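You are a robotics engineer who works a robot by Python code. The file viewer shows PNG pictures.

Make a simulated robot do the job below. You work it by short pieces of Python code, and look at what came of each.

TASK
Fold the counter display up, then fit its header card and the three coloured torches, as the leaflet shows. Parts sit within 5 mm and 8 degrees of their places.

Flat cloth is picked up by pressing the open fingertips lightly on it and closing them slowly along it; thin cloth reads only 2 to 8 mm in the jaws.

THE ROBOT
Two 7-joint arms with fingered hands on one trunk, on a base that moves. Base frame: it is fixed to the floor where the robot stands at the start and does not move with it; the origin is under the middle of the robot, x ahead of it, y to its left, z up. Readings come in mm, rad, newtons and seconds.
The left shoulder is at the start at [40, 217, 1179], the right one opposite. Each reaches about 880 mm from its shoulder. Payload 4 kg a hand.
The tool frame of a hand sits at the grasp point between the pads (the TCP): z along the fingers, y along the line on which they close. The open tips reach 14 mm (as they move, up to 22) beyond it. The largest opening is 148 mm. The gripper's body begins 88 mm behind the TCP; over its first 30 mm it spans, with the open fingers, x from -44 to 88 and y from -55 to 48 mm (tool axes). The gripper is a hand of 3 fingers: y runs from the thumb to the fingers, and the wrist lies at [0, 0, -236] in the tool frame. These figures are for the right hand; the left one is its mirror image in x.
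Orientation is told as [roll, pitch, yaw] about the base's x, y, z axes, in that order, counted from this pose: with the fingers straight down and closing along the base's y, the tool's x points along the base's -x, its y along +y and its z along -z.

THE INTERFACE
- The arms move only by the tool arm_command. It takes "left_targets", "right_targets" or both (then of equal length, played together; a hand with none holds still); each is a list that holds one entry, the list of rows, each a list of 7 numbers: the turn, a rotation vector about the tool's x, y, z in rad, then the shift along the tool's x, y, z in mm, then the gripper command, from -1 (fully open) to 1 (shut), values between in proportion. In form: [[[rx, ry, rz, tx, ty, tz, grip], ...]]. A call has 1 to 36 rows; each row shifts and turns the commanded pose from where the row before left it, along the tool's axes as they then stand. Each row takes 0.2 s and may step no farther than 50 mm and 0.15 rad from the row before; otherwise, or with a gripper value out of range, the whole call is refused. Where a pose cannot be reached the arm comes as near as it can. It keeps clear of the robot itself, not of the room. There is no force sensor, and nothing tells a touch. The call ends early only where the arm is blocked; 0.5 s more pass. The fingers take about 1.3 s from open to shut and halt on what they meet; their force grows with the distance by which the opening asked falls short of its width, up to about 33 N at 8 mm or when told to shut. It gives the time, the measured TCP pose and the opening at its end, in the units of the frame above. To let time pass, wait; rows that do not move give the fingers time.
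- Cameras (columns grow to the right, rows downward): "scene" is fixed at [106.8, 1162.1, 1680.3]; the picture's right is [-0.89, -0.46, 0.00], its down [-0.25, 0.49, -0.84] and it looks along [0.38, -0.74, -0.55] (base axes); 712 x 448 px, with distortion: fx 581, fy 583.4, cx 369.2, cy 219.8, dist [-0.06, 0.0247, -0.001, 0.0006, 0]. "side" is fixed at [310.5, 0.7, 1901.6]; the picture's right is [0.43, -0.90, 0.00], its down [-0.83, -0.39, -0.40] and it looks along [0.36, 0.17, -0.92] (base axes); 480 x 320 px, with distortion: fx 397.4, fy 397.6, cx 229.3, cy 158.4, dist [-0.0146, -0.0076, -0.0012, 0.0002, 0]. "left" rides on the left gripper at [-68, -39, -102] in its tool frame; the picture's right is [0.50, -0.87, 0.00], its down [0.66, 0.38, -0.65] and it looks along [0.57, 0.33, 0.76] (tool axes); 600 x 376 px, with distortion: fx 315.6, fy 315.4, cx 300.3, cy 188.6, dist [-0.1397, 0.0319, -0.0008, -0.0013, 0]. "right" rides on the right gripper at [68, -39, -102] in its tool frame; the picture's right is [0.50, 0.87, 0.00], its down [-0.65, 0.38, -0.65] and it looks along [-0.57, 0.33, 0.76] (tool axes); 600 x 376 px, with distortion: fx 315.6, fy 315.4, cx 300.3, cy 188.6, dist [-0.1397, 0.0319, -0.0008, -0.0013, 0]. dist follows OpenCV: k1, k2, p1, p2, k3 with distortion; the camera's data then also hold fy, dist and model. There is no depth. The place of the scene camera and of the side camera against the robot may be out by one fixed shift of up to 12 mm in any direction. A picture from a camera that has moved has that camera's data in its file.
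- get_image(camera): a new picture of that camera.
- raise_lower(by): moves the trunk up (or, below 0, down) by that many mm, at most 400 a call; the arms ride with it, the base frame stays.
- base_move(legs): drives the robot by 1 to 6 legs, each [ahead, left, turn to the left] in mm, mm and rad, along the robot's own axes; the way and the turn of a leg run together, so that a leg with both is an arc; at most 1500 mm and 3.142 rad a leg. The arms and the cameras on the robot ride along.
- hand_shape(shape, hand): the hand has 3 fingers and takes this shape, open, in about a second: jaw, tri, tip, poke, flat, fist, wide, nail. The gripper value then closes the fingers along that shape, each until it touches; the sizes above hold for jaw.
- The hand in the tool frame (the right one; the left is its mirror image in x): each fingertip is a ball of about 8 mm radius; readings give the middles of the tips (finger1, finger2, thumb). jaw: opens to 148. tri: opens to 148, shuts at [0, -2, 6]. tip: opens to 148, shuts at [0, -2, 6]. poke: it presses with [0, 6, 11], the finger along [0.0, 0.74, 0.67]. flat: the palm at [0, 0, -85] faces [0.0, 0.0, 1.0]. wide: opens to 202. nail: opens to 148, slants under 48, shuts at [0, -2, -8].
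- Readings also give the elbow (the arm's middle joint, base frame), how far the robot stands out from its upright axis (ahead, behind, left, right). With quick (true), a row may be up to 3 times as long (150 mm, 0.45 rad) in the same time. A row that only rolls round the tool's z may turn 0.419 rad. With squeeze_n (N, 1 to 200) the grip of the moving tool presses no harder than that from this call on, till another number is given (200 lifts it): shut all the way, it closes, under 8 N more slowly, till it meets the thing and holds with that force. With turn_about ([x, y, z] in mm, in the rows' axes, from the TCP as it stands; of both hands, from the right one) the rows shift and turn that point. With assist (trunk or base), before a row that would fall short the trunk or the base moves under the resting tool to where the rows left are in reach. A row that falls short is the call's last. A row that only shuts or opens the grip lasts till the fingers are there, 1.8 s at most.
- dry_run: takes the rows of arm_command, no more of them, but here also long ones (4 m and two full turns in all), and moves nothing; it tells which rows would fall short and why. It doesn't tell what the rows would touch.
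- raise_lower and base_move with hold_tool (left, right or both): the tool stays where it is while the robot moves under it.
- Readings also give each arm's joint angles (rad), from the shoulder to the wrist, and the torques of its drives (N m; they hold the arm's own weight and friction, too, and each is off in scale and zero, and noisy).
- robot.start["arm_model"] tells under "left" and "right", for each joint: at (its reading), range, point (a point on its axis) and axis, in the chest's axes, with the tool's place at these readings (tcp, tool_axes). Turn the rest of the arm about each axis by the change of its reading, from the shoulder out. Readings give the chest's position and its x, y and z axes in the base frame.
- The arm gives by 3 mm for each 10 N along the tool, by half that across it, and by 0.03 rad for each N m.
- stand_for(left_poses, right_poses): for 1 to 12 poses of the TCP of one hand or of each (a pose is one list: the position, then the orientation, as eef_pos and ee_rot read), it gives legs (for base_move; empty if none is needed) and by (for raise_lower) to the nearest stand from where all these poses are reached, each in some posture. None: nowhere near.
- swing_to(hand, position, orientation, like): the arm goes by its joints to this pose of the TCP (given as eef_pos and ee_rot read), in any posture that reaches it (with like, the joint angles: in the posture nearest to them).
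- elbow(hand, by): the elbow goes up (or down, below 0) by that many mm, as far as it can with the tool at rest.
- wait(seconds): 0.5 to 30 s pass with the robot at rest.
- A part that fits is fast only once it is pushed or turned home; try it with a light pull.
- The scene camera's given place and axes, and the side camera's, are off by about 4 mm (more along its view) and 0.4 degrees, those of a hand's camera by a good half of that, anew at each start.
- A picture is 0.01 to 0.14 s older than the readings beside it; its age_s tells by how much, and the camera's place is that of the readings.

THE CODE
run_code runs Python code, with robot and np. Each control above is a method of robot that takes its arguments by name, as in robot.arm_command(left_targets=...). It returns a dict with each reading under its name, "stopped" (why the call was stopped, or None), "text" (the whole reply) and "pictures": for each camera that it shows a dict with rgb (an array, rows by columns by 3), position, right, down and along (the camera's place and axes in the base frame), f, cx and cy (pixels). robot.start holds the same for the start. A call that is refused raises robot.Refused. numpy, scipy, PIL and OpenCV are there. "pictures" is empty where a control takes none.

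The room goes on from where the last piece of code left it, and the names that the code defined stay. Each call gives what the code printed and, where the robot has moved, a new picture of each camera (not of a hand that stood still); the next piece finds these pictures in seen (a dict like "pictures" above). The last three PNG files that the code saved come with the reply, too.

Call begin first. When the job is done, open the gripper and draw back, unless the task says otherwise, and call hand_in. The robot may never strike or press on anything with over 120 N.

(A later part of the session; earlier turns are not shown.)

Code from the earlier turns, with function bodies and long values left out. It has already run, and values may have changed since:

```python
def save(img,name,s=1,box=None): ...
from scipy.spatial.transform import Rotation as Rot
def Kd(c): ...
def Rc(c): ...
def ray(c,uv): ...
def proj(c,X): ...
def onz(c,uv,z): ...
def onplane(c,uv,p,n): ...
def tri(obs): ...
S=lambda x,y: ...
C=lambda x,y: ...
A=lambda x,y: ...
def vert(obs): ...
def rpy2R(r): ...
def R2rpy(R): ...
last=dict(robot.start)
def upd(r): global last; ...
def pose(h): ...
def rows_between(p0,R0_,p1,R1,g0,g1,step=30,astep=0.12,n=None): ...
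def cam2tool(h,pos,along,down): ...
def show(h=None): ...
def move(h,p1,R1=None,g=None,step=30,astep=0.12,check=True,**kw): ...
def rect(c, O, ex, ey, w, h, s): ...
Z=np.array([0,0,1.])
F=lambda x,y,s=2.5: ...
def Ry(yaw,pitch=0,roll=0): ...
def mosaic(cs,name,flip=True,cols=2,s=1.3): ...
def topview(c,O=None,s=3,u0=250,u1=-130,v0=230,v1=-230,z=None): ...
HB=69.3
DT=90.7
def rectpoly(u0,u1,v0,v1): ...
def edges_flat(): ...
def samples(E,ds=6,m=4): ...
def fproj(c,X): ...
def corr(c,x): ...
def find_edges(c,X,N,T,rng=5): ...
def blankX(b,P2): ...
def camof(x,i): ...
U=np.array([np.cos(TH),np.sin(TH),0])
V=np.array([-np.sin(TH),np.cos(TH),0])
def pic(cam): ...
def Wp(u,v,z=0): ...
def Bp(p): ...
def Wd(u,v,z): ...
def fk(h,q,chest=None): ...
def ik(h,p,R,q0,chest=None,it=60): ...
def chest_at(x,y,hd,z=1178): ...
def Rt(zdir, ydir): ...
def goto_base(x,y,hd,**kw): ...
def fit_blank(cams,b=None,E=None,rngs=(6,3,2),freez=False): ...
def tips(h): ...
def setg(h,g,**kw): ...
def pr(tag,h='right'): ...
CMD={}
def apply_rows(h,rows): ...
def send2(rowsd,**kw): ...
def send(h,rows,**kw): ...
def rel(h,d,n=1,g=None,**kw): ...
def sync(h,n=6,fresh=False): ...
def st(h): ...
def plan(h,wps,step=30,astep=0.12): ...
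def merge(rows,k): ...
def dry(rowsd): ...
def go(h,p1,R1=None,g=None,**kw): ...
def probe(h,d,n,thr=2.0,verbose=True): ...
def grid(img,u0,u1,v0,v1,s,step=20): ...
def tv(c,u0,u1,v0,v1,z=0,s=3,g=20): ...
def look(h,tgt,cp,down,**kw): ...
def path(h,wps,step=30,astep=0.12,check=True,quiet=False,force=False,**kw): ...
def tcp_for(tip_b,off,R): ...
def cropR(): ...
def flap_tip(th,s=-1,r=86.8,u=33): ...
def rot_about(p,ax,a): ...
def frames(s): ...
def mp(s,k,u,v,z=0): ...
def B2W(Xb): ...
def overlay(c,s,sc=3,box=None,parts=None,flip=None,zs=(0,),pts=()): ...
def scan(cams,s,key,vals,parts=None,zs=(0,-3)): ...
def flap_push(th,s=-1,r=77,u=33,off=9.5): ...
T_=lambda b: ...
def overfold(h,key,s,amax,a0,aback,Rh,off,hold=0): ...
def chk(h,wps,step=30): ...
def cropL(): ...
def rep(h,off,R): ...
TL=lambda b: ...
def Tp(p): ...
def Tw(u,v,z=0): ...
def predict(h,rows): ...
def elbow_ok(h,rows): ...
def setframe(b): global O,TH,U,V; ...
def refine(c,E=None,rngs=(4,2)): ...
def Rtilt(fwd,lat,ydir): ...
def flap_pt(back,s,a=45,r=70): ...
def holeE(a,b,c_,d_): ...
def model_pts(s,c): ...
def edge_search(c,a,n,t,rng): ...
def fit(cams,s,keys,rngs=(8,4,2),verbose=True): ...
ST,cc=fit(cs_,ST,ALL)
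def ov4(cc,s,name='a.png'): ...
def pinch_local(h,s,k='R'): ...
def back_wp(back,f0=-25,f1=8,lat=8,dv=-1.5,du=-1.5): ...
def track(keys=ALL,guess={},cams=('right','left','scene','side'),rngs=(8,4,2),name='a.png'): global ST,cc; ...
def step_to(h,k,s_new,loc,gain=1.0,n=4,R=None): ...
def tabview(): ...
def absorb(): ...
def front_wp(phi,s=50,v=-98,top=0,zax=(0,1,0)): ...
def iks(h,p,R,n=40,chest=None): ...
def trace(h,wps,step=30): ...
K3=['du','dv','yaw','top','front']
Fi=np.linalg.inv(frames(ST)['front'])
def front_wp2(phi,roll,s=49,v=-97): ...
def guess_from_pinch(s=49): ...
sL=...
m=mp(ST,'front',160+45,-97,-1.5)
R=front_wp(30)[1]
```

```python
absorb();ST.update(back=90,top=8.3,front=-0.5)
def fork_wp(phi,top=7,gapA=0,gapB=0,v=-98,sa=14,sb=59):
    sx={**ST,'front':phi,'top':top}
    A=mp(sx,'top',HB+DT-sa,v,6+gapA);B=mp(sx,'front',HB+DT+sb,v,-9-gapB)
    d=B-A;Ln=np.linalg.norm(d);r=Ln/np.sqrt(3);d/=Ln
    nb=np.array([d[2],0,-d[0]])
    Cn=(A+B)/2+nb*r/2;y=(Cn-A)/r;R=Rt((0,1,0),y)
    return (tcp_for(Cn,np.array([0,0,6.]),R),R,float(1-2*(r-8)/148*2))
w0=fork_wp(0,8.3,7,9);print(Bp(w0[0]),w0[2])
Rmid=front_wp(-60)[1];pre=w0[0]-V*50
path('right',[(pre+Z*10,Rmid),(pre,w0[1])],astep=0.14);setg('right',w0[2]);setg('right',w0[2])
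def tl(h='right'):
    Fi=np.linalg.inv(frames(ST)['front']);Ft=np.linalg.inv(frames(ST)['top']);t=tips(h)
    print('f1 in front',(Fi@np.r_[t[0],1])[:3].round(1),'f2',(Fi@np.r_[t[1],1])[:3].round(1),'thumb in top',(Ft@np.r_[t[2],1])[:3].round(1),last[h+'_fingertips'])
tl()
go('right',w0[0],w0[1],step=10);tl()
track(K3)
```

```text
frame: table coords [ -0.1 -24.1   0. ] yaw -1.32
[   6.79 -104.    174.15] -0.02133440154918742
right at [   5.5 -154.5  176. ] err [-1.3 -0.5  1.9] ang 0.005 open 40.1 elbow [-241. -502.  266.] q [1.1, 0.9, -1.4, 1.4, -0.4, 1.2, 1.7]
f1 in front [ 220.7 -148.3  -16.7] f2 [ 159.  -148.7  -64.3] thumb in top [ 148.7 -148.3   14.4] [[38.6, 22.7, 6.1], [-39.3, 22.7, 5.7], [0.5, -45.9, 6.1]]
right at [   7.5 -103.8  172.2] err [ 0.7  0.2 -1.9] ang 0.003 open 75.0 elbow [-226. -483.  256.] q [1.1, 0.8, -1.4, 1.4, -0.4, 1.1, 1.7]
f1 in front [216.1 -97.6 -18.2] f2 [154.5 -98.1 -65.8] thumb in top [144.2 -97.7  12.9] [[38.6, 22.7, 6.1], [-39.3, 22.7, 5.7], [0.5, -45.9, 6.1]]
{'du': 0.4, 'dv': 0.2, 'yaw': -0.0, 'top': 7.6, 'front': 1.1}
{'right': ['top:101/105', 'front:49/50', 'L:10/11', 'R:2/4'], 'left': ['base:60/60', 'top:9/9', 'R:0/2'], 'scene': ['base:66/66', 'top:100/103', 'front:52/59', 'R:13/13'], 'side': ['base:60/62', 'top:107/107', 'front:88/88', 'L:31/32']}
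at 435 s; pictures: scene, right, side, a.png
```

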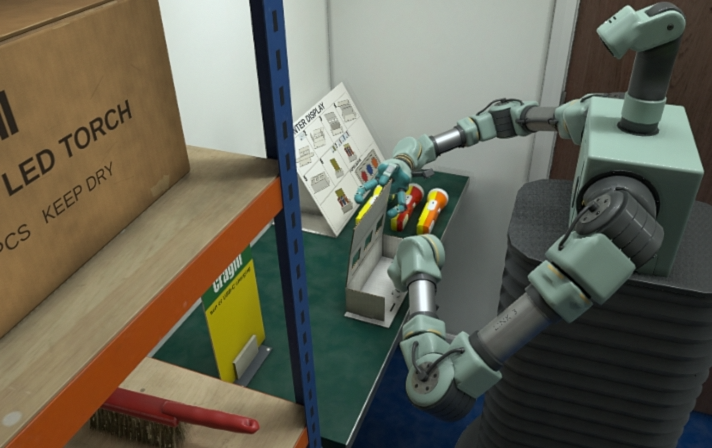

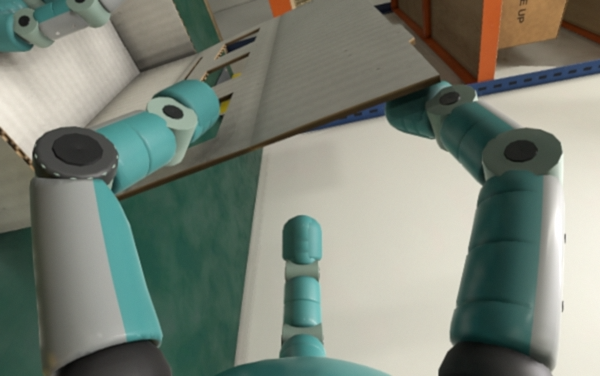

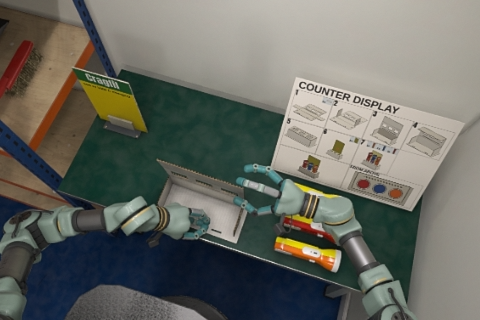

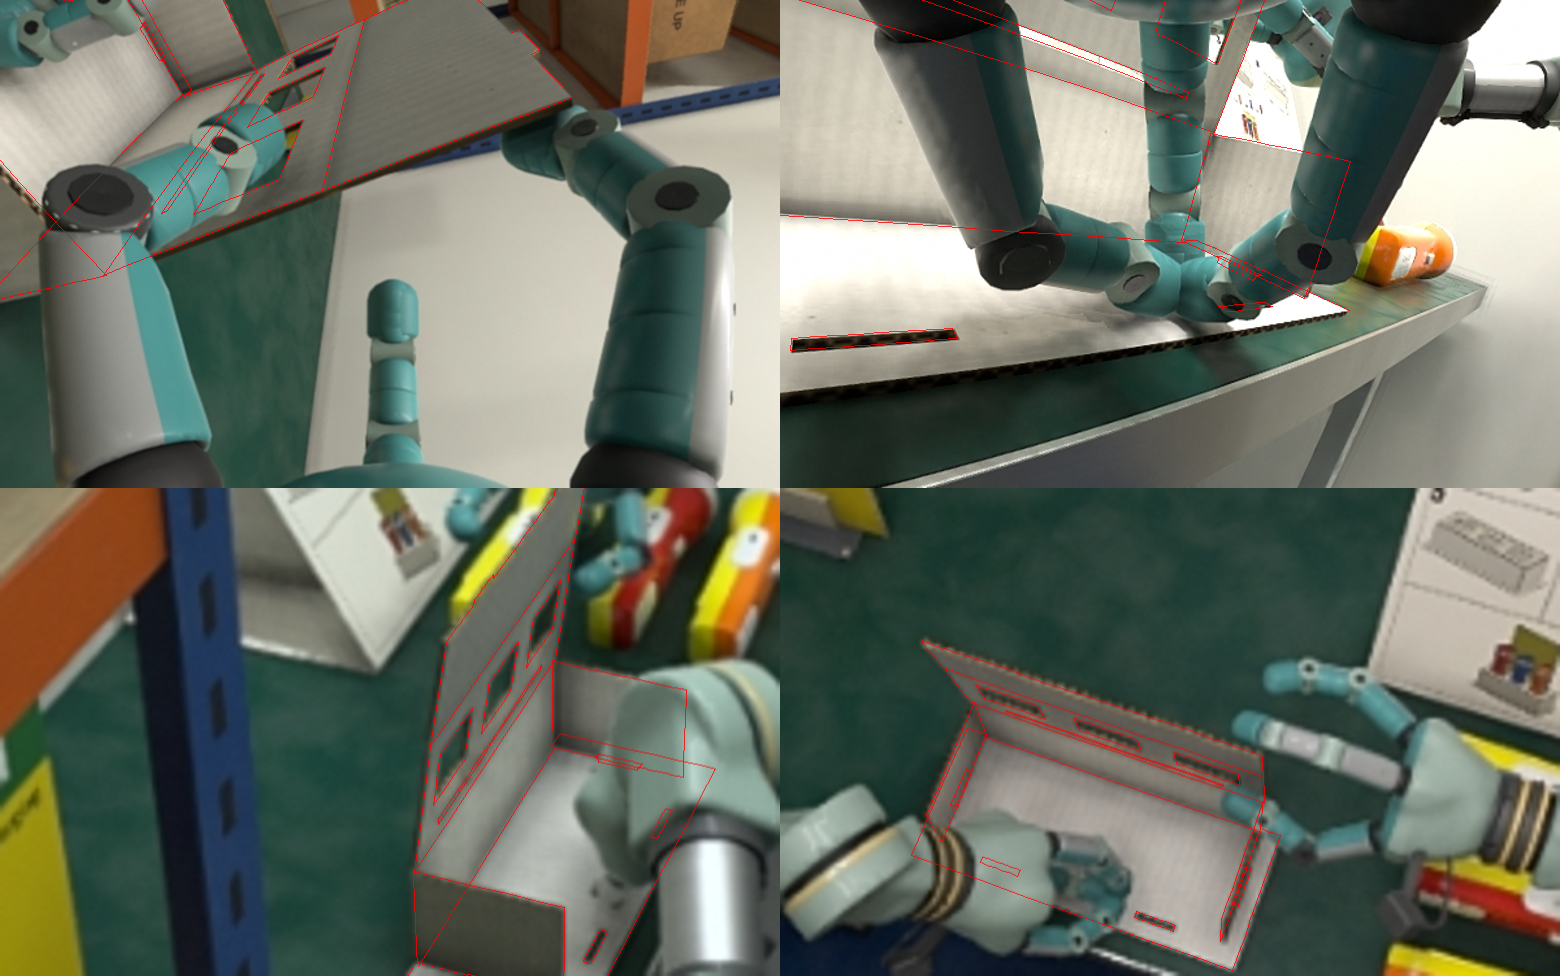

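```python
def fork_fixed(phi,g,top=7,v=-97,sa=13,gapB=0):
    lo,hi=30,90
    for _ in range(20):
        sb=(lo+hi)/2
        if fork_wp(phi,top,0,gapB,v,sa,sb)[2]>g: lo=sb
        else: hi=sb
    w=fork_wp(phi,top,0,gapB,v,sa,sb);return (w[0],w[1],g),sb
g0=0.07
print([round(fork_fixed(t,g0)[1]) for t in(0,15,30,45,60)])
setg('right',g0)
path('right',[fork_fixed(t,g0)[0] for t in(0,5,10,15,20,25,30)],step=3,astep=0.04);print(last['right_joint torques'])
track(K3,guess=dict(front=22),rngs=(24,12,5,2));tl()
```

```text
[59, 61, 63, 66, 70]
right at [ -11.2 -103.5  184.8] err [-1.4 -0.8 -1.1] ang 0.014 open 69.1 elbow [-238. -497.  242.] q [1.0, 0.9, -1.3, 1.5, -0.5, 1.0, 1.3]
[17.43, 4.58, 8.84, 0.43, 1.1, -0.37, -0.53]
{'du': 1.0, 'dv': 0.4, 'yaw': 0.4, 'top': 10.5, 'front': 26.2}
{'right': ['top:88/93', 'front:49/50'], 'left': ['base:60/60', 'top:1/2', 'R:0/1'], 'scene': ['base:65/65', 'top:61/75', 'front:62/64', 'R:14/14'], 'side': ['base:60/61', 'front:18/30', 'L:27/27']}
f1 in front [220.5 -97.2 -11.3] f2 [168.7 -99.3 -61.2] thumb in top [145.6 -98.2   4.2] [[36.0, 20.7, 6.4], [-35.9, 21.3, 4.7], [-0.9, -43.5, 5.7]]
at 440 s; pictures: scene, right, side, a.png
```

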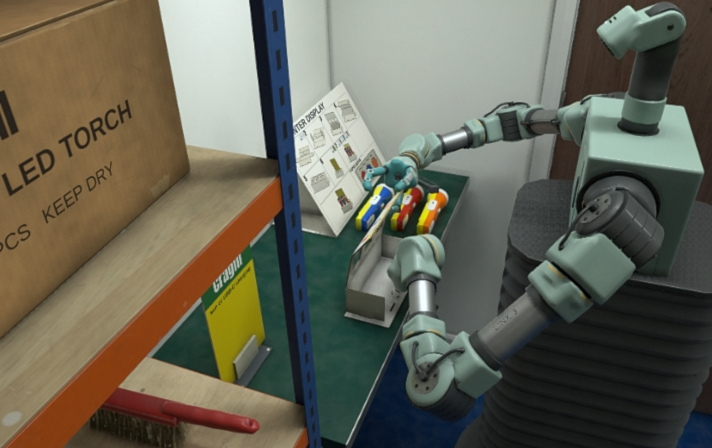

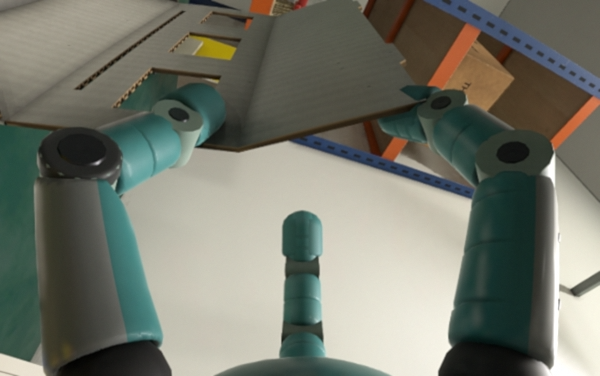

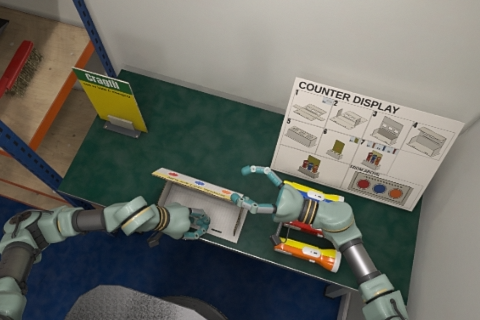

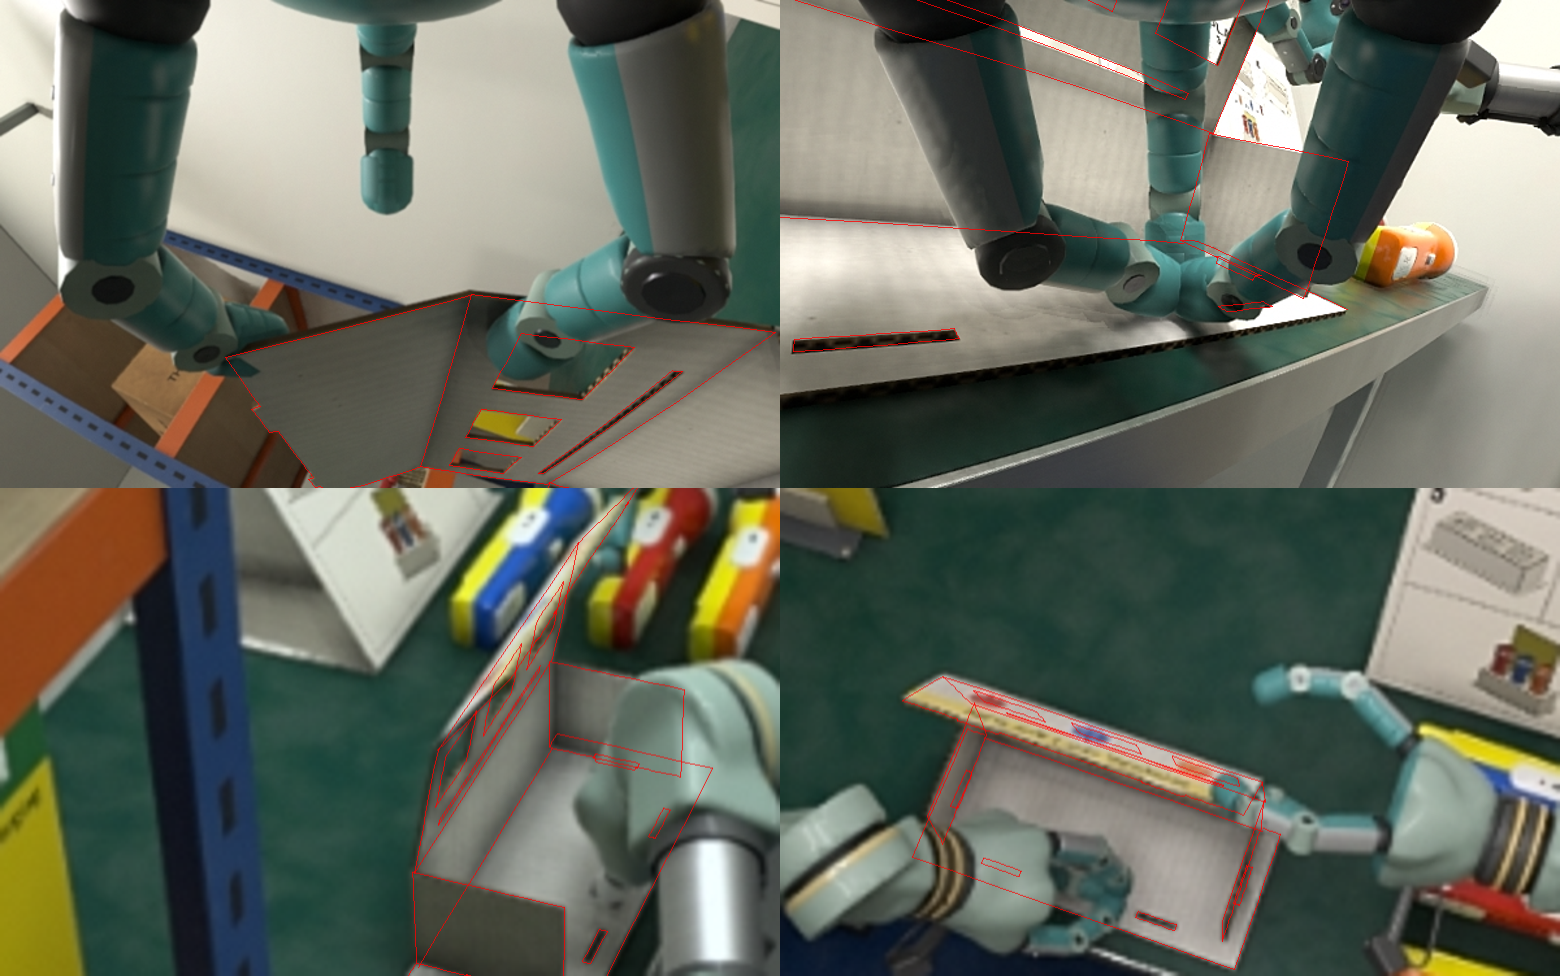

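```python
for a0,a1 in[(30,58),(58,85)]:
    wps=[fork_wp(t,7,v=-98,sa=13+t/30,sb=max(54,61-(t-30)/3)) for t in np.linspace(a0,a1,8)[1:]]
    path('right',wps,step=4,astep=0.05);print(last['right_joint torques'],last['left_joint torques'])
    track(K3+['back'],guess=dict(front=a1-4),rngs=(24,12,5,2));tl()
```

```text
right at [ -22.9 -106.5  179.6] err [-0.8 -2.6  3.2] ang 0.004 open 51.0 elbow [-249. -496.  226.] q [0.9, 0.9, -1.2, 1.6, -0.6, 1.0, 0.9]
[13.89, 4.83, 4.36, 0.39, -0.28, -1.4, -0.28] [7.59, 2.72, 0.99, 1.29, 0.61, 0.83, -0.03]
{'du': 1.0, 'dv': 0.6, 'yaw': 0.4, 'top': 8.9, 'front': 49.6, 'back': 90.3}
{'right': ['top:66/66', 'front:51/57'], 'left': ['base:60/60', 'top:3/4', 'R:0/1'], 'scene': ['base:66/66', 'top:23/28', 'front:26/36', 'R:9/9'], 'side': ['base:55/55', 'top:0/15', 'front:26/26', 'L:21/21']}
f1 in front [ 212.  -101.7  -14.9] f2 [ 169.1 -101.   -49.2] thumb in top [ 152.8 -101.6    3.5] [[24.0, 21.3, 5.1], [-30.8, 17.5, 6.0], [0.1, -30.8, 5.2]]
right at [ -35.4 -104.9  169.7] err [-1.6 -1.2  3.5] ang 0.009 open 46.3 elbow [-263. -498.  212.] q [0.8, 0.9, -1.1, 1.6, -0.7, 1.0, 0.6]
[12.71, 5.28, 4.4, 0.58, -0.11, -1.21, -0.15] [7.89, 2.96, 1.07, 1.75, 0.55, 0.83, 0.02]
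{'du': 1.2, 'dv': 0.6, 'yaw': 0.5, 'top': 6.5, 'front': 83.5, 'back': 90.0}
{'right': ['top:54/55', 'front:44/46'], 'left': ['base:60/60', 'top:3/4', 'R:0/1'], 'scene': ['base:66/66', 'top:25/26', 'front:52/52', 'R:2/3'], 'side': ['base:58/58', 'top:0/13', 'front:32/32', 'L:14/14']}
f1 in front [216.9 -98.8 -11.8] f2 [173.8 -99.5 -41.9] thumb in top [148.9 -99.    9.9] [[25.2, 16.1, 6.1], [-27.4, 15.7, 5.8], [0.1, -29.5, 6.6]]
at 448 s; pictures: scene, right, side, a.png
```

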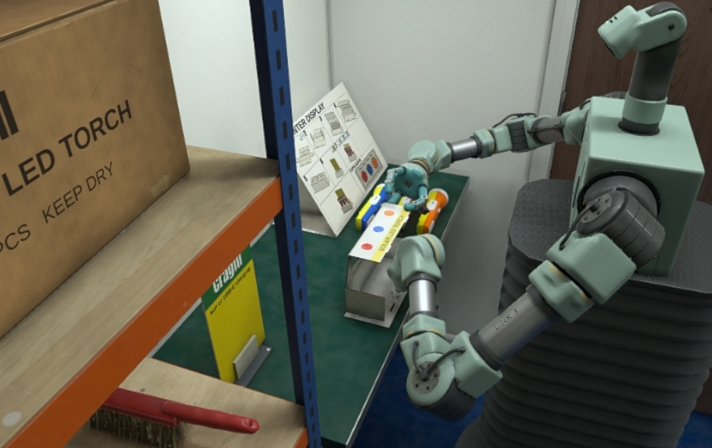

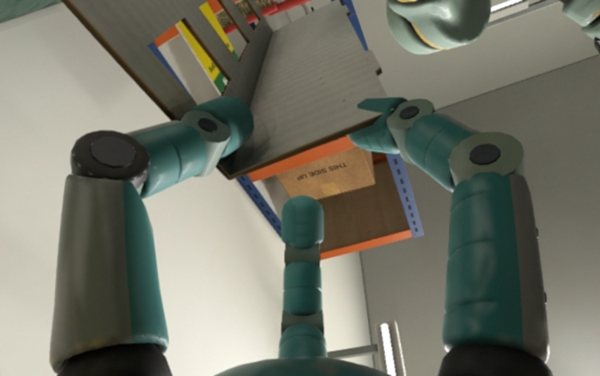

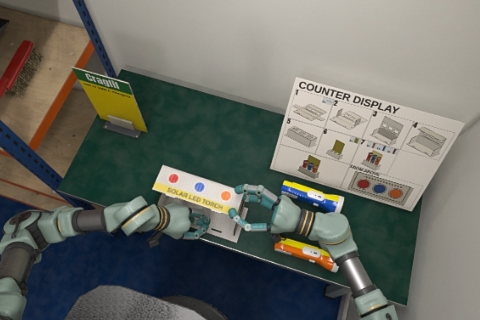

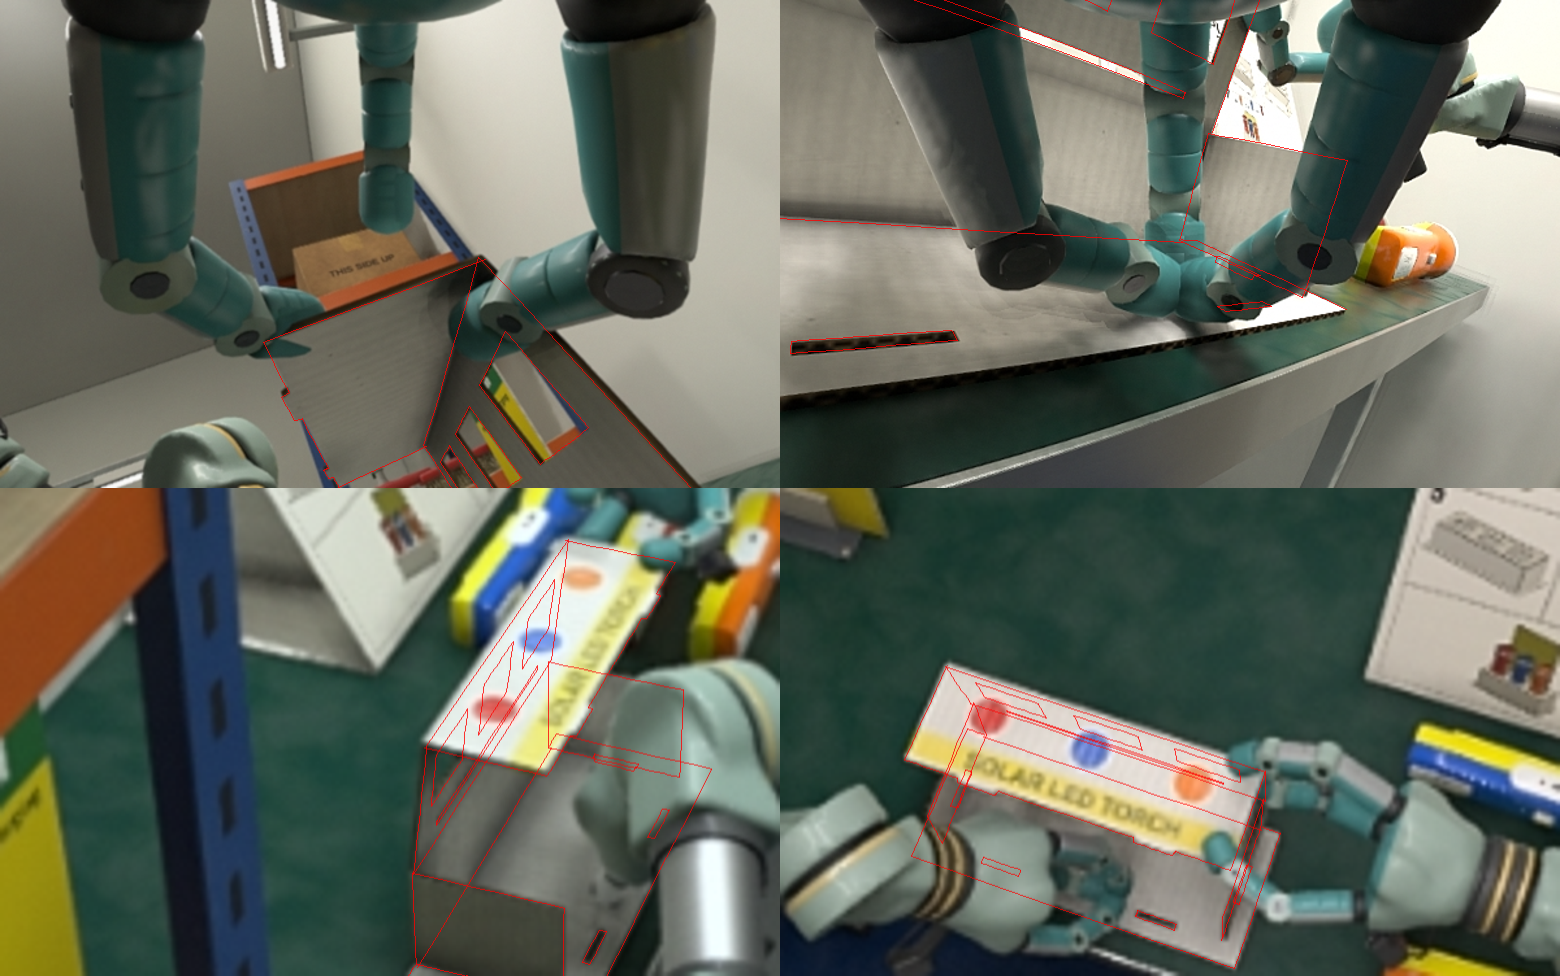

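```python
wps=[fork_wp(t,7,v=-98,sa=15,sb=55,gapA=(85-t)/10,gapB=(85-t)/8) for t in np.linspace(80,46,7)]
path('right',wps,step=5,astep=0.08)
track(K3,guess=dict(front=53),rngs=(24,12,5,2),name=None);tl()
rel('right',(0,-55,0),n=4)
track(K3+['back'],rngs=(12,5,2))
```

```text
right at [ -14.7 -105.   176.6] err [ 0.2 -1.3 -2.4] ang 0.003 open 58.1 elbow [-241. -495.  238.] q [0.9, 0.9, -1.2, 1.6, -0.5, 1.0, 1.2]
{'du': 1.1, 'dv': 0.7, 'yaw': 0.5, 'top': 7.6, 'front': 54.4}
{'right': ['top:67/70', 'front:39/44', 'R:5/5'], 'left': ['base:60/60', 'top:2/3', 'R:0/1'], 'scene': ['base:66/66', 'top:29/31', 'front:33/44', 'R:8/8'], 'side': ['base:61/62', 'top:0/10', 'front:21/21', 'L:18/18']}
f1 in front [210.7 -99.1 -20.3] f2 [151.  -99.9 -46.7] thumb in top [142.4 -99.4   9.5] [[33.2, 18.5, 6.1], [-32.1, 19.9, 5.9], [0.4, -38.0, 6.1]]
{'du': 1.1, 'dv': 1.0, 'yaw': 0.5, 'top': 7.4, 'front': 54.5, 'back': 90.0}
{'right': ['top:69/74', 'front:26/27', 'R:8/8'], 'left': ['base:60/60', 'top:4/4', 'R:0/1'], 'scene': ['base:66/67', 'top:30/31', 'front:40/43', 'R:9/9'], 'side': ['base:65/65', 'top:0/15', 'front:28/28', 'L:19/19']}
at 452 s; pictures: scene, right, side, a.png
```

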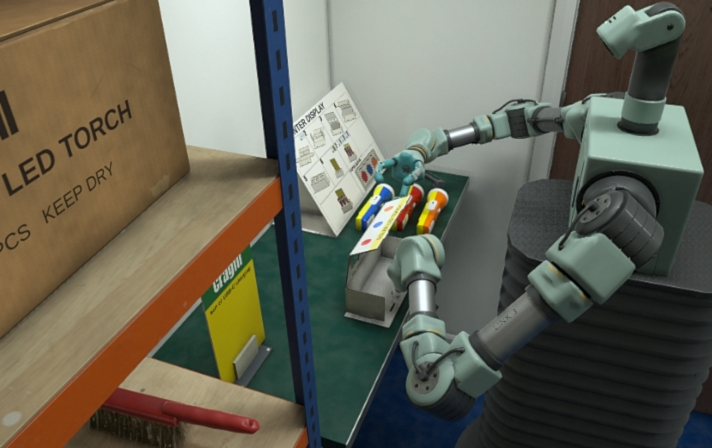

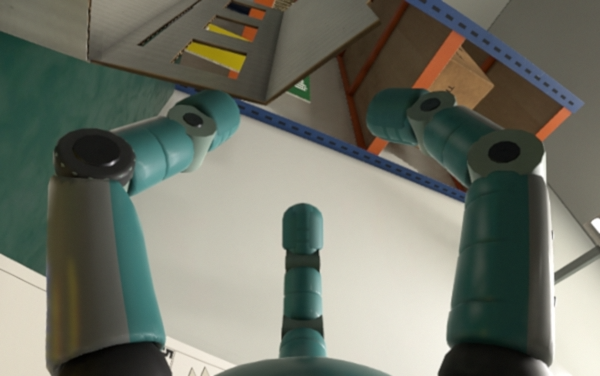

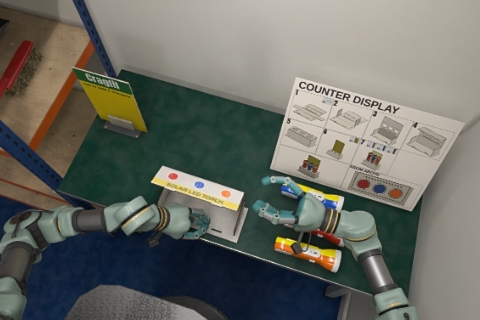

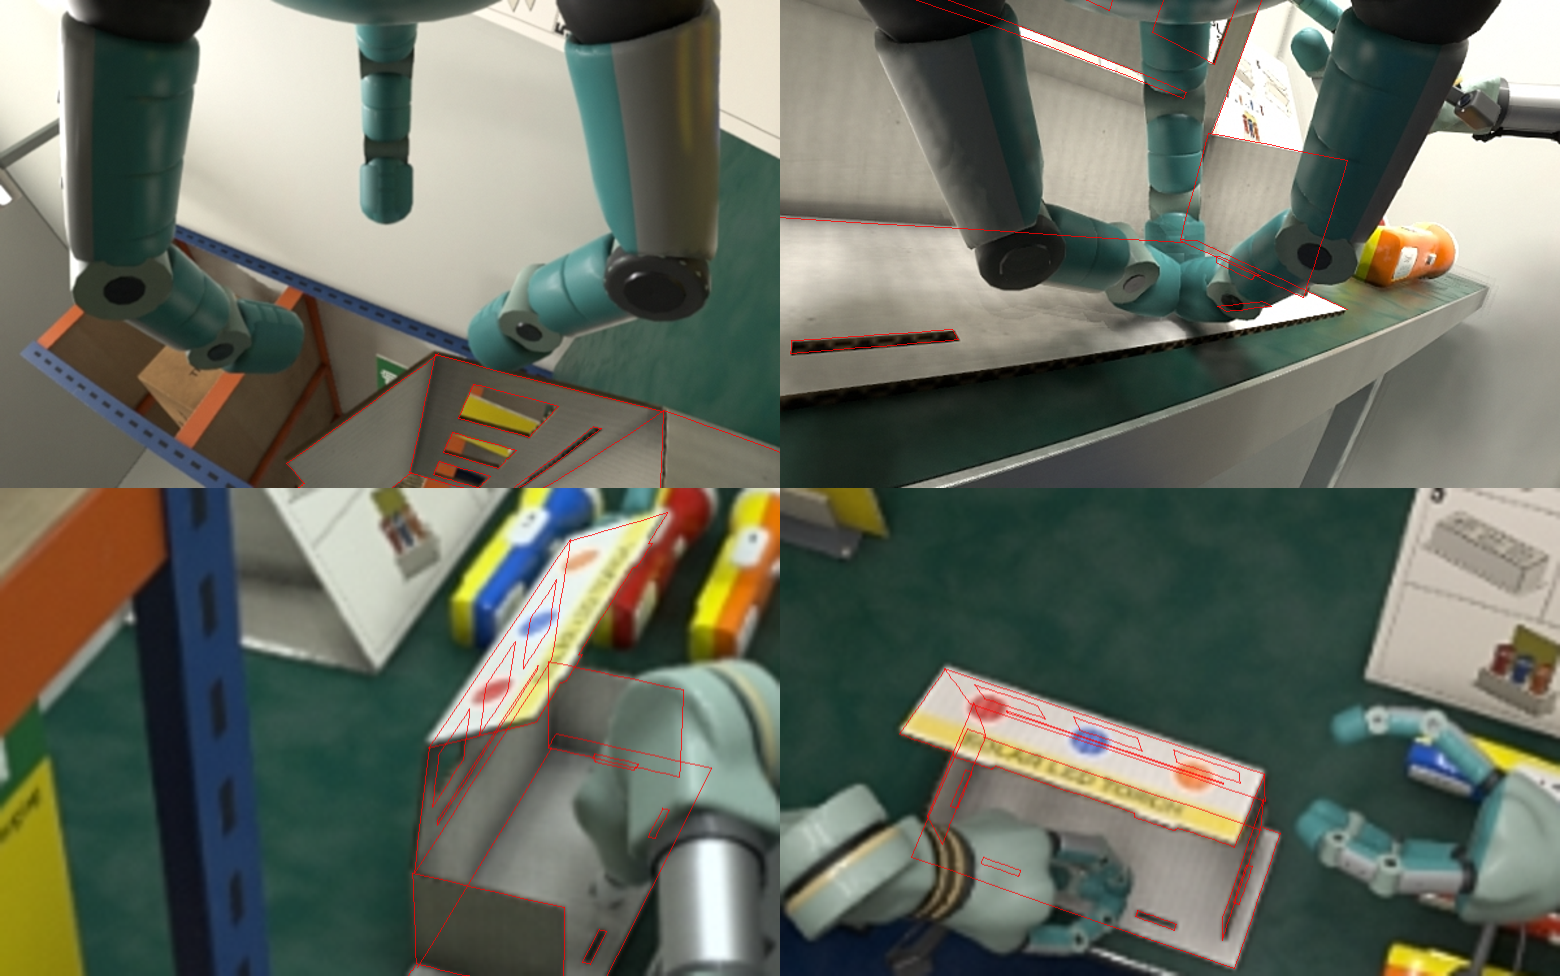

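```python
absorb()
RhL=Rtilt(28,-38,(0,-1,0.3))
chk('left',[(Wp(-97,-20,25),RhL),(Wp(-97,-20,8),RhL)])
rel('left',(0,0,16),n=3);go('left',Wp(-98,-20,25),RhL,step=10);print(tips('left'))
probe('left',(0,0,-2.5),8,6.5,verbose=False);st('left');print(tips('left'),last['left_joint torques'])
setg('right',1,squeeze_n=200)
def push_wp(phi,top=8,s=56,v=-45,gap=0,lat=22):
    sx={**ST,'front':phi,'top':top};Fm=frames(sx)['front'];n=-Fm[:3,2]
    R=Rtilt((top+phi-95)*0.55,lat,(0,1,0))
    tp=np.array([[5,3,5.8],[-5,3.3,5.8],[0,-6,5.3]]);d=[(np.array([U,V,Z])@(R@t))@n for t in tp];k=int(np.argmin(d))
    c_=mp(sx,'front',HB+DT+s,v,-3-7-gap);return (Wp(*c_)-R@np.array([0,0,5.6])+Wd(*n)*((np.array([U,V,Z])@(R@np.array([0,0,5.6])))@n-d[k]),R)
w=push_wp(54.5,7.5,gap=35)
wps=[(Wp(10,-165,250),Rtilt(-10,55,(0,1,0.5))),(w[0]+Z*20,w[1]),w]
trace('right',wps+[push_wp(t) for t in(55,75,95,115,131)])
```

```text
frame: table coords [  1.  -23.1   0. ] yaw -0.79
left pred q [ 0.55  0.55 -1.01  2.1  -2.79  1.25  2.35] elbow [-312.  345.  114.] wrist [-181.  105.  172.] dry True
left at [-98.  -20.1  26.4] err [-0.  -0.1  1.4] ang 0.003 open 0.0 elbow [-308.  367.  118.] q [0.6, 0.6, -1.0, 2.2, -2.8, 1.3, 2.4]
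[[-100.8   -26.97   22.83]
 [ -91.4   -25.27   26.45]
 [ -95.73  -19.36   19.9 ]]
left at [-96.  -20.   15.2] err [ 2.  -0.   7.7] ang 0.008 open 0.0 elbow [-317.  367.  113.] q [0.5, 0.6, -1.0, 2.1, -2.8, 1.3, 2.4]
[[-98.75 -26.9   11.62]
 [-89.69 -25.61  15.66]
 [-94.07 -19.23  10.17]] [7.68, 3.32, 1.63, 2.63, 0.39, 0.53, 0.0]
  q [ 1.15  0.95 -1.33  1.5  -0.73  1.19  1.32] elbow [-254. -536.  290.] wrist [  -6. -415.  250.]
  q [ 1.36  0.93 -1.43  1.5  -0.91  1.26  1.51] elbow [-235. -531.  334.] wrist [  12. -403.  318.]
  q [ 1.55  0.87 -1.53  1.46 -1.08  1.39  1.62] elbow [-215. -516.  377.] wrist [  29. -382.  383.]
  q [ 1.67  0.77 -1.62  1.52 -1.2   1.41  1.85] elbow [-191. -486.  407.] wrist [  28. -313.  415.]
  q [ 1.77  0.61 -1.71  1.52 -1.28  1.49  2.02] elbow [-164. -440.  438.] wrist [  28. -238.  440.]
  q [ 1.84  0.43 -1.78  1.45 -1.33  1.61  2.11] elbow [-143. -379.  466.] wrist [  29. -159.  457.]
  q [ 1.78  0.45 -1.79  1.52 -1.35  1.51  2.17] elbow [-141. -386.  446.] wrist [  19. -159.  421.]
  q [ 1.77  0.5  -1.8   1.7  -1.44  1.35  2.33] elbow [-146. -403.  440.] wrist [ -16. -158.  402.]
  q [ 1.79  0.54 -1.85  1.91 -1.64  1.16  2.58] elbow [-153. -417.  444.] wrist [ -65. -158.  389.]
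  q [ 1.81  0.55 -1.93  2.07 -1.96  1.03  2.86] elbow [-155. -420.  446.] wrist [-107. -157.  366.]
  q [ 1.66  0.58 -1.83  2.18 -2.37  1.19  2.97] elbow [-154. -429.  401.] wrist [-138. -157.  339.]
  q [ 1.58  0.59 -1.78  2.21 -2.54  1.27  2.97] elbow [-154. -431.  376.] wrist [-150. -156.  326.]
  q [ 1.58  0.59 -1.78  2.21 -2.54  1.27  2.97] elbow [-154. -431.  376.] wrist [-150. -156.  326.]
right dry True
at 462 s; pictures: scene, right, left, side
```

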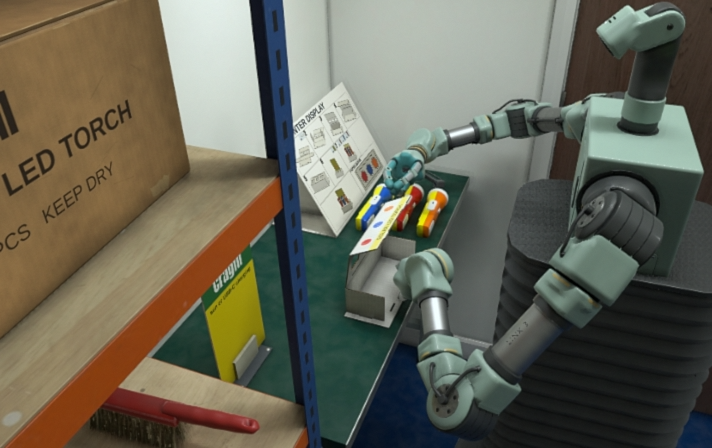

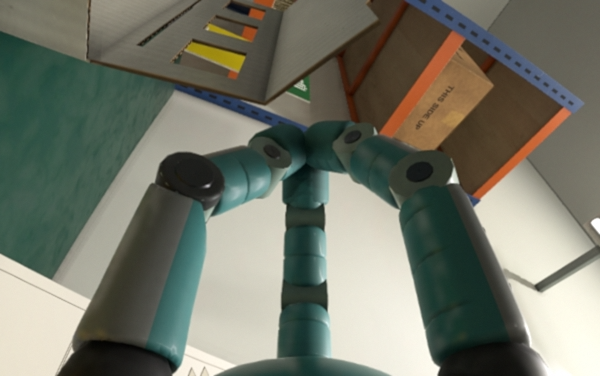

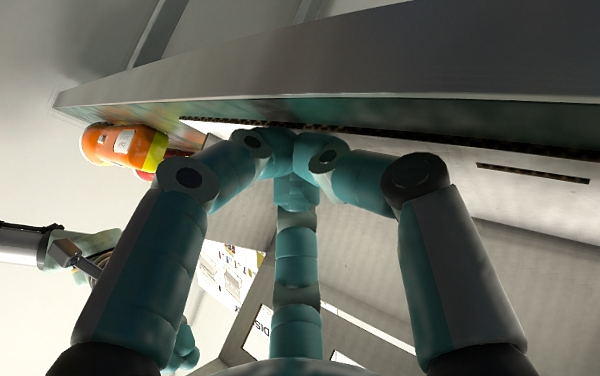

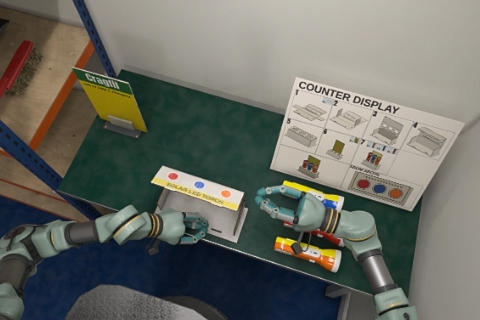

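```python
def push_wp(phi,top=8,s=56,v=-45,gap=0,lat=20):
    sx={**ST,'front':phi,'top':top};Fm=frames(sx)['front'];n=-Fm[:3,2]
    R=Rtilt((top+phi-95)*0.55,lat,(-0.7,1,0));Rb=np.array([U,V,Z])@R
    tp=np.array([[5,3,5.8],[-5,3.3,5.8],[0,-6,5.3]]);d=(tp@Rb.T)@n
    c_=mp(sx,'front',HB+DT+s,v,-3-7-gap);m=Rb@np.array([0,0,5.6])
    return (Wp(*(c_-m+n*(m@n-d.min()))),R)
w=push_wp(54.5,7.5,gap=30)
wps=[(Wp(20,-160,250),Rtilt(-10,50,(-0.3,1,0.5))),(w[0]+Z*25,w[1]),w]
path('right',wps,force=True)
path('right',[push_wp(54.5,7.5,gap=0)],step=8)
def tl2(h='right'):
    Fi=np.linalg.inv(frames(ST)['front']);print([(Fi@np.r_[t,1])[:3].round(1) for t in tips(h)])
for a0,a1 in[(54.5,85),(85,115)]:
    path('right',[push_wp(t) for t in np.linspace(a0,a1,9)[1:]],step=5);print(last['right_joint torques'])
    track(K3+['back'],guess=dict(front=a1-4,top=10),rngs=(24,12,5,2));tl2()
```

```text
right at [-42.  -48.  225.1] err [-1.2 -1.1  0.8] ang 0.005 open 0.1 elbow [-133. -361.  447.] q [1.8, 0.4, -1.7, 1.5, -1.4, 1.6, 1.5]
right at [-53.6 -46.6 198.4] err [1.3 0.3 0.6] ang 0.005 open 0.1 elbow [-135. -365.  432.] q [1.7, 0.5, -1.7, 1.6, -1.4, 1.6, 1.6]
right at [-70.5 -46.3 170.5] err [-1.6  0.6  0.4] ang 0.005 open 0.1 elbow [-145. -392.  431.] q [1.7, 0.5, -1.8, 1.9, -1.7, 1.3, 2.0]
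[16.26, -0.25, 4.04, -1.6, -0.23, -0.1, 0.09]
{'du': -0.4, 'dv': -0.5, 'yaw': -0.1, 'top': 14.0, 'front': 79.2, 'back': 89.9}
{'right': ['base:1/3', 'top:17/17', 'front:47/50'], 'left': ['base:53/53', 'top:3/4', 'front:1/1', 'R:4/6'], 'scene': ['base:58/60', 'top:20/24', 'front:26/26', 'R:19/19'], 'side': ['base:57/61', 'front:19/20', 'L:7/10']}
[array([214.9, -44.4, -13.9]), array([208.2, -38.3, -14.7]), array([204.9, -47.3, -12.7])]
right at [-68.5 -48.1 144.6] err [-1.4 -0.8  3.1] ang 0.007 open 0.1 elbow [-146. -399.  424.] q [1.7, 0.6, -1.8, 2.2, -2.2, 1.2, 2.4]
[13.84, 0.36, 3.34, -1.4, -0.19, 0.21, 0.11]
{'du': -0.5, 'dv': -0.4, 'yaw': -0.1, 'top': 16.0, 'front': 110.0, 'back': 89.9}
{'right': ['base:10/13', 'top:14/14', 'front:37/40', 'L:1/4'], 'left': ['base:49/49', 'top:1/3', 'R:4/6'], 'scene': ['base:58/60', 'top:24/29', 'front:18/19', 'R:17/17'], 'side': ['base:24/27', 'front:13/13', 'L:6/10']}
[array([209.4, -45.9, -16. ]), array([202.5, -40.2, -14.7]), array([201.1, -48.4, -12.8])]
at 470 s; pictures: scene, right, side, a.png
```

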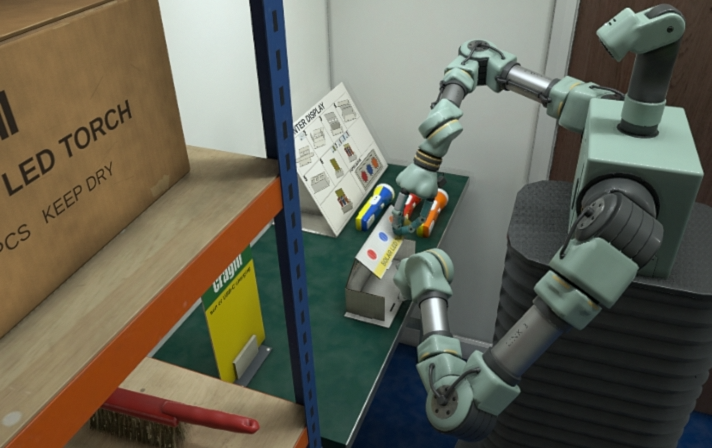

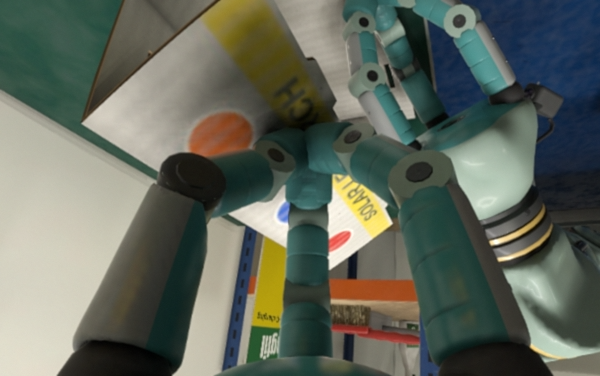

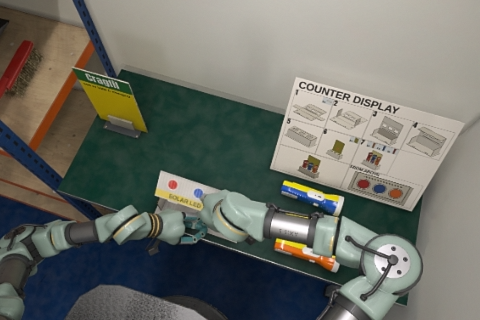

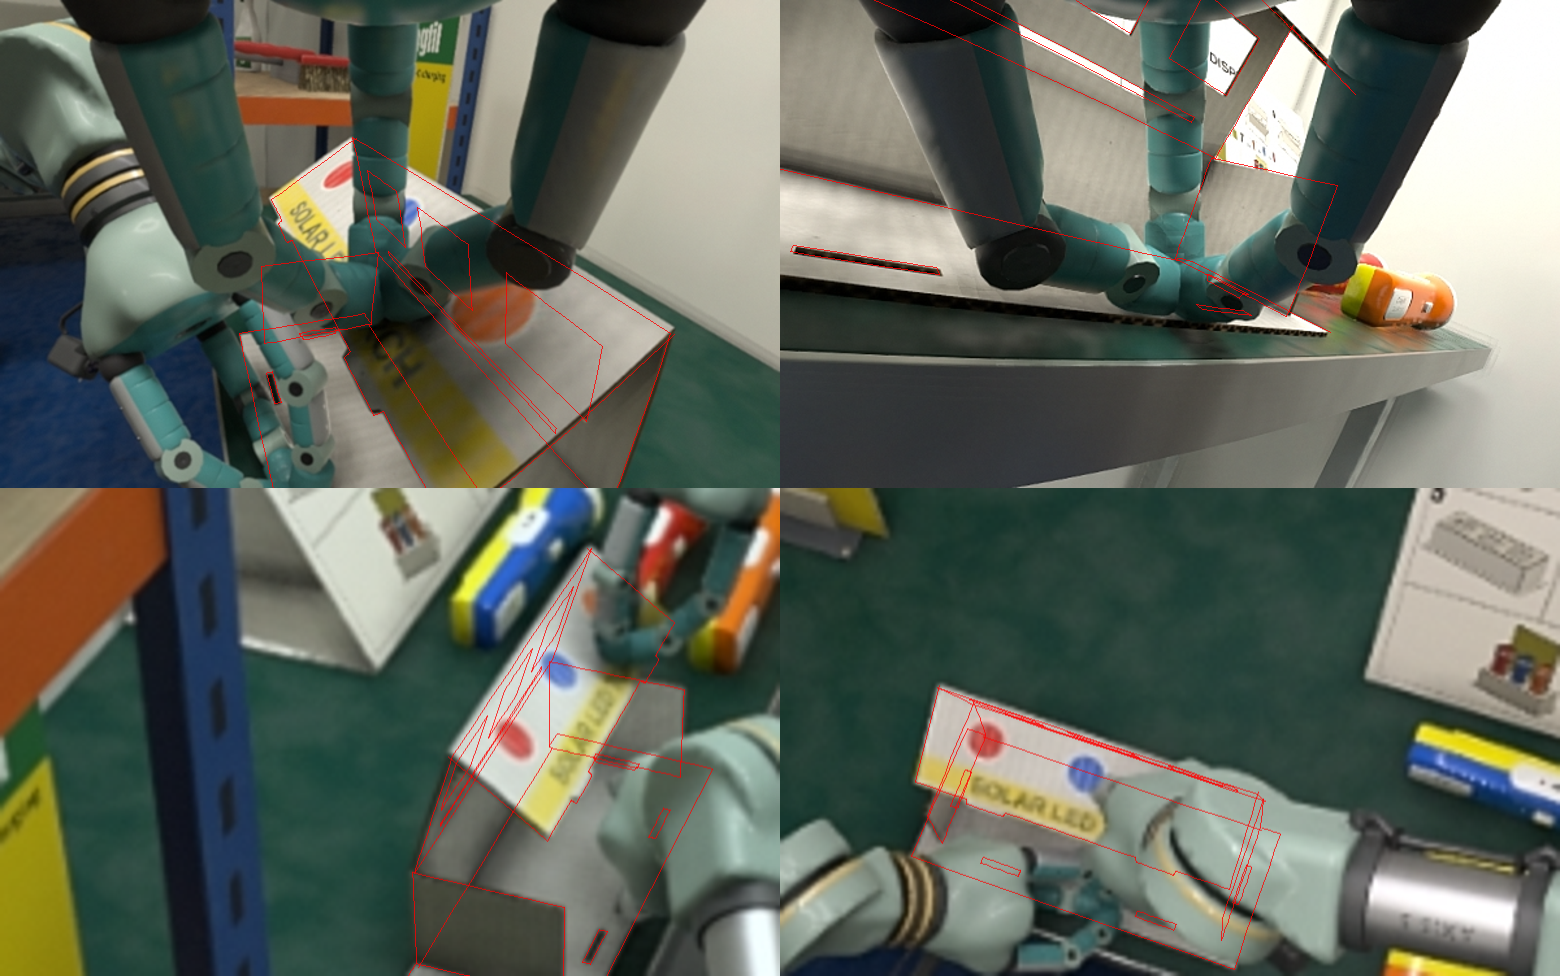

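```python
def arc_rel(h,k,new,n=6,rotfrac=0.5,**kw):
    m=tips(h).mean(0);loc=(np.linalg.inv(frames(ST)[k])@np.r_[m,1])[:3];p0,R0_=CMD[h];off=pose(h)[1].T@(Wp(*m)-pose(h)[0]);wps=[]
    for t in np.linspace(0,1,n+1)[1:]:
        sx={**ST,**{a:ST[a]+(b-ST[a])*t for a,b in new.items()}}
        dR=frames(sx)[k][:3,:3]@frames(ST)[k][:3,:3].T;rv=Rot.from_matrix(dR).as_rotvec()*rotfrac
        R=Rot.from_rotvec(Wd(*rv)).as_matrix()@R0_
        wps.append((p0+R0_@off+Wd(*(mp(sx,k,*loc)-m))-R@off,R))
    return path(h,wps,step=5,**kw)
arc_rel('right','front',dict(front=126,top=15));print(last['right_joint torques'])
track(K3+['back'],guess=dict(front=125,top=15),rngs=(16,8,4,2),name='a.png');tl2();SAVE=(CMD['right'],dict(ST))
arc_rel('right','front',dict(front=76,top=11),n=10)
track(K3+['back'],guess=dict(front=87,top=11),rngs=(24,12,5,2),name='b.png');tl2()
```

```text
right at [-61.7 -47.3 134.1] err [-0.9 -0.   3. ] ang 0.006 open 0.1 elbow [-145. -395.  413.] q [1.7, 0.5, -1.9, 2.2, -2.5, 1.2, 2.5]
[13.76, -0.42, 3.64, -1.63, -0.23, 0.22, 0.08]
{'du': -0.5, 'dv': -0.6, 'yaw': -0.2, 'top': 16.6, 'front': 125.4, 'back': 89.5}
{'right': ['base:4/12', 'top:11/11', 'front:37/39', 'L:0/1'], 'left': ['base:49/49', 'top:1/2', 'front:5/9', 'R:4/6'], 'scene': ['base:58/60', 'top:23/29', 'front:18/18', 'R:19/19'], 'side': ['base:15/18', 'front:20/20', 'L:10/13']}
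[array([207.6, -44.9, -15.9]), array([200.9, -39.2, -13.7]), array([199.8, -47.5, -11.6])]
right at [-54.7 -46.2 172.9] err [ 0.8  1.1 -0.5] ang 0.008 open 0.1 elbow [-141. -387.  430.] q [1.7, 0.5, -1.8, 1.8, -1.7, 1.3, 1.9]
{'du': -0.6, 'dv': -0.6, 'yaw': -0.1, 'top': 7.8, 'front': 85.0, 'back': 89.6}
{'right': ['base:3/7', 'top:18/18', 'front:39/44', 'L:7/7'], 'left': ['base:49/49', 'top:7/9', 'front:0/1', 'R:4/6'], 'scene': ['base:58/61', 'top:25/27', 'front:29/29', 'R:22/22'], 'side': ['base:64/70', 'front:19/24', 'L:11/13']}
[array([209.6, -43.7, -14.2]), array([202.6, -38. , -14.5]), array([200.4, -47. , -12.9])]
at 474 s; pictures: scene, right, side, a.png, b.png
```

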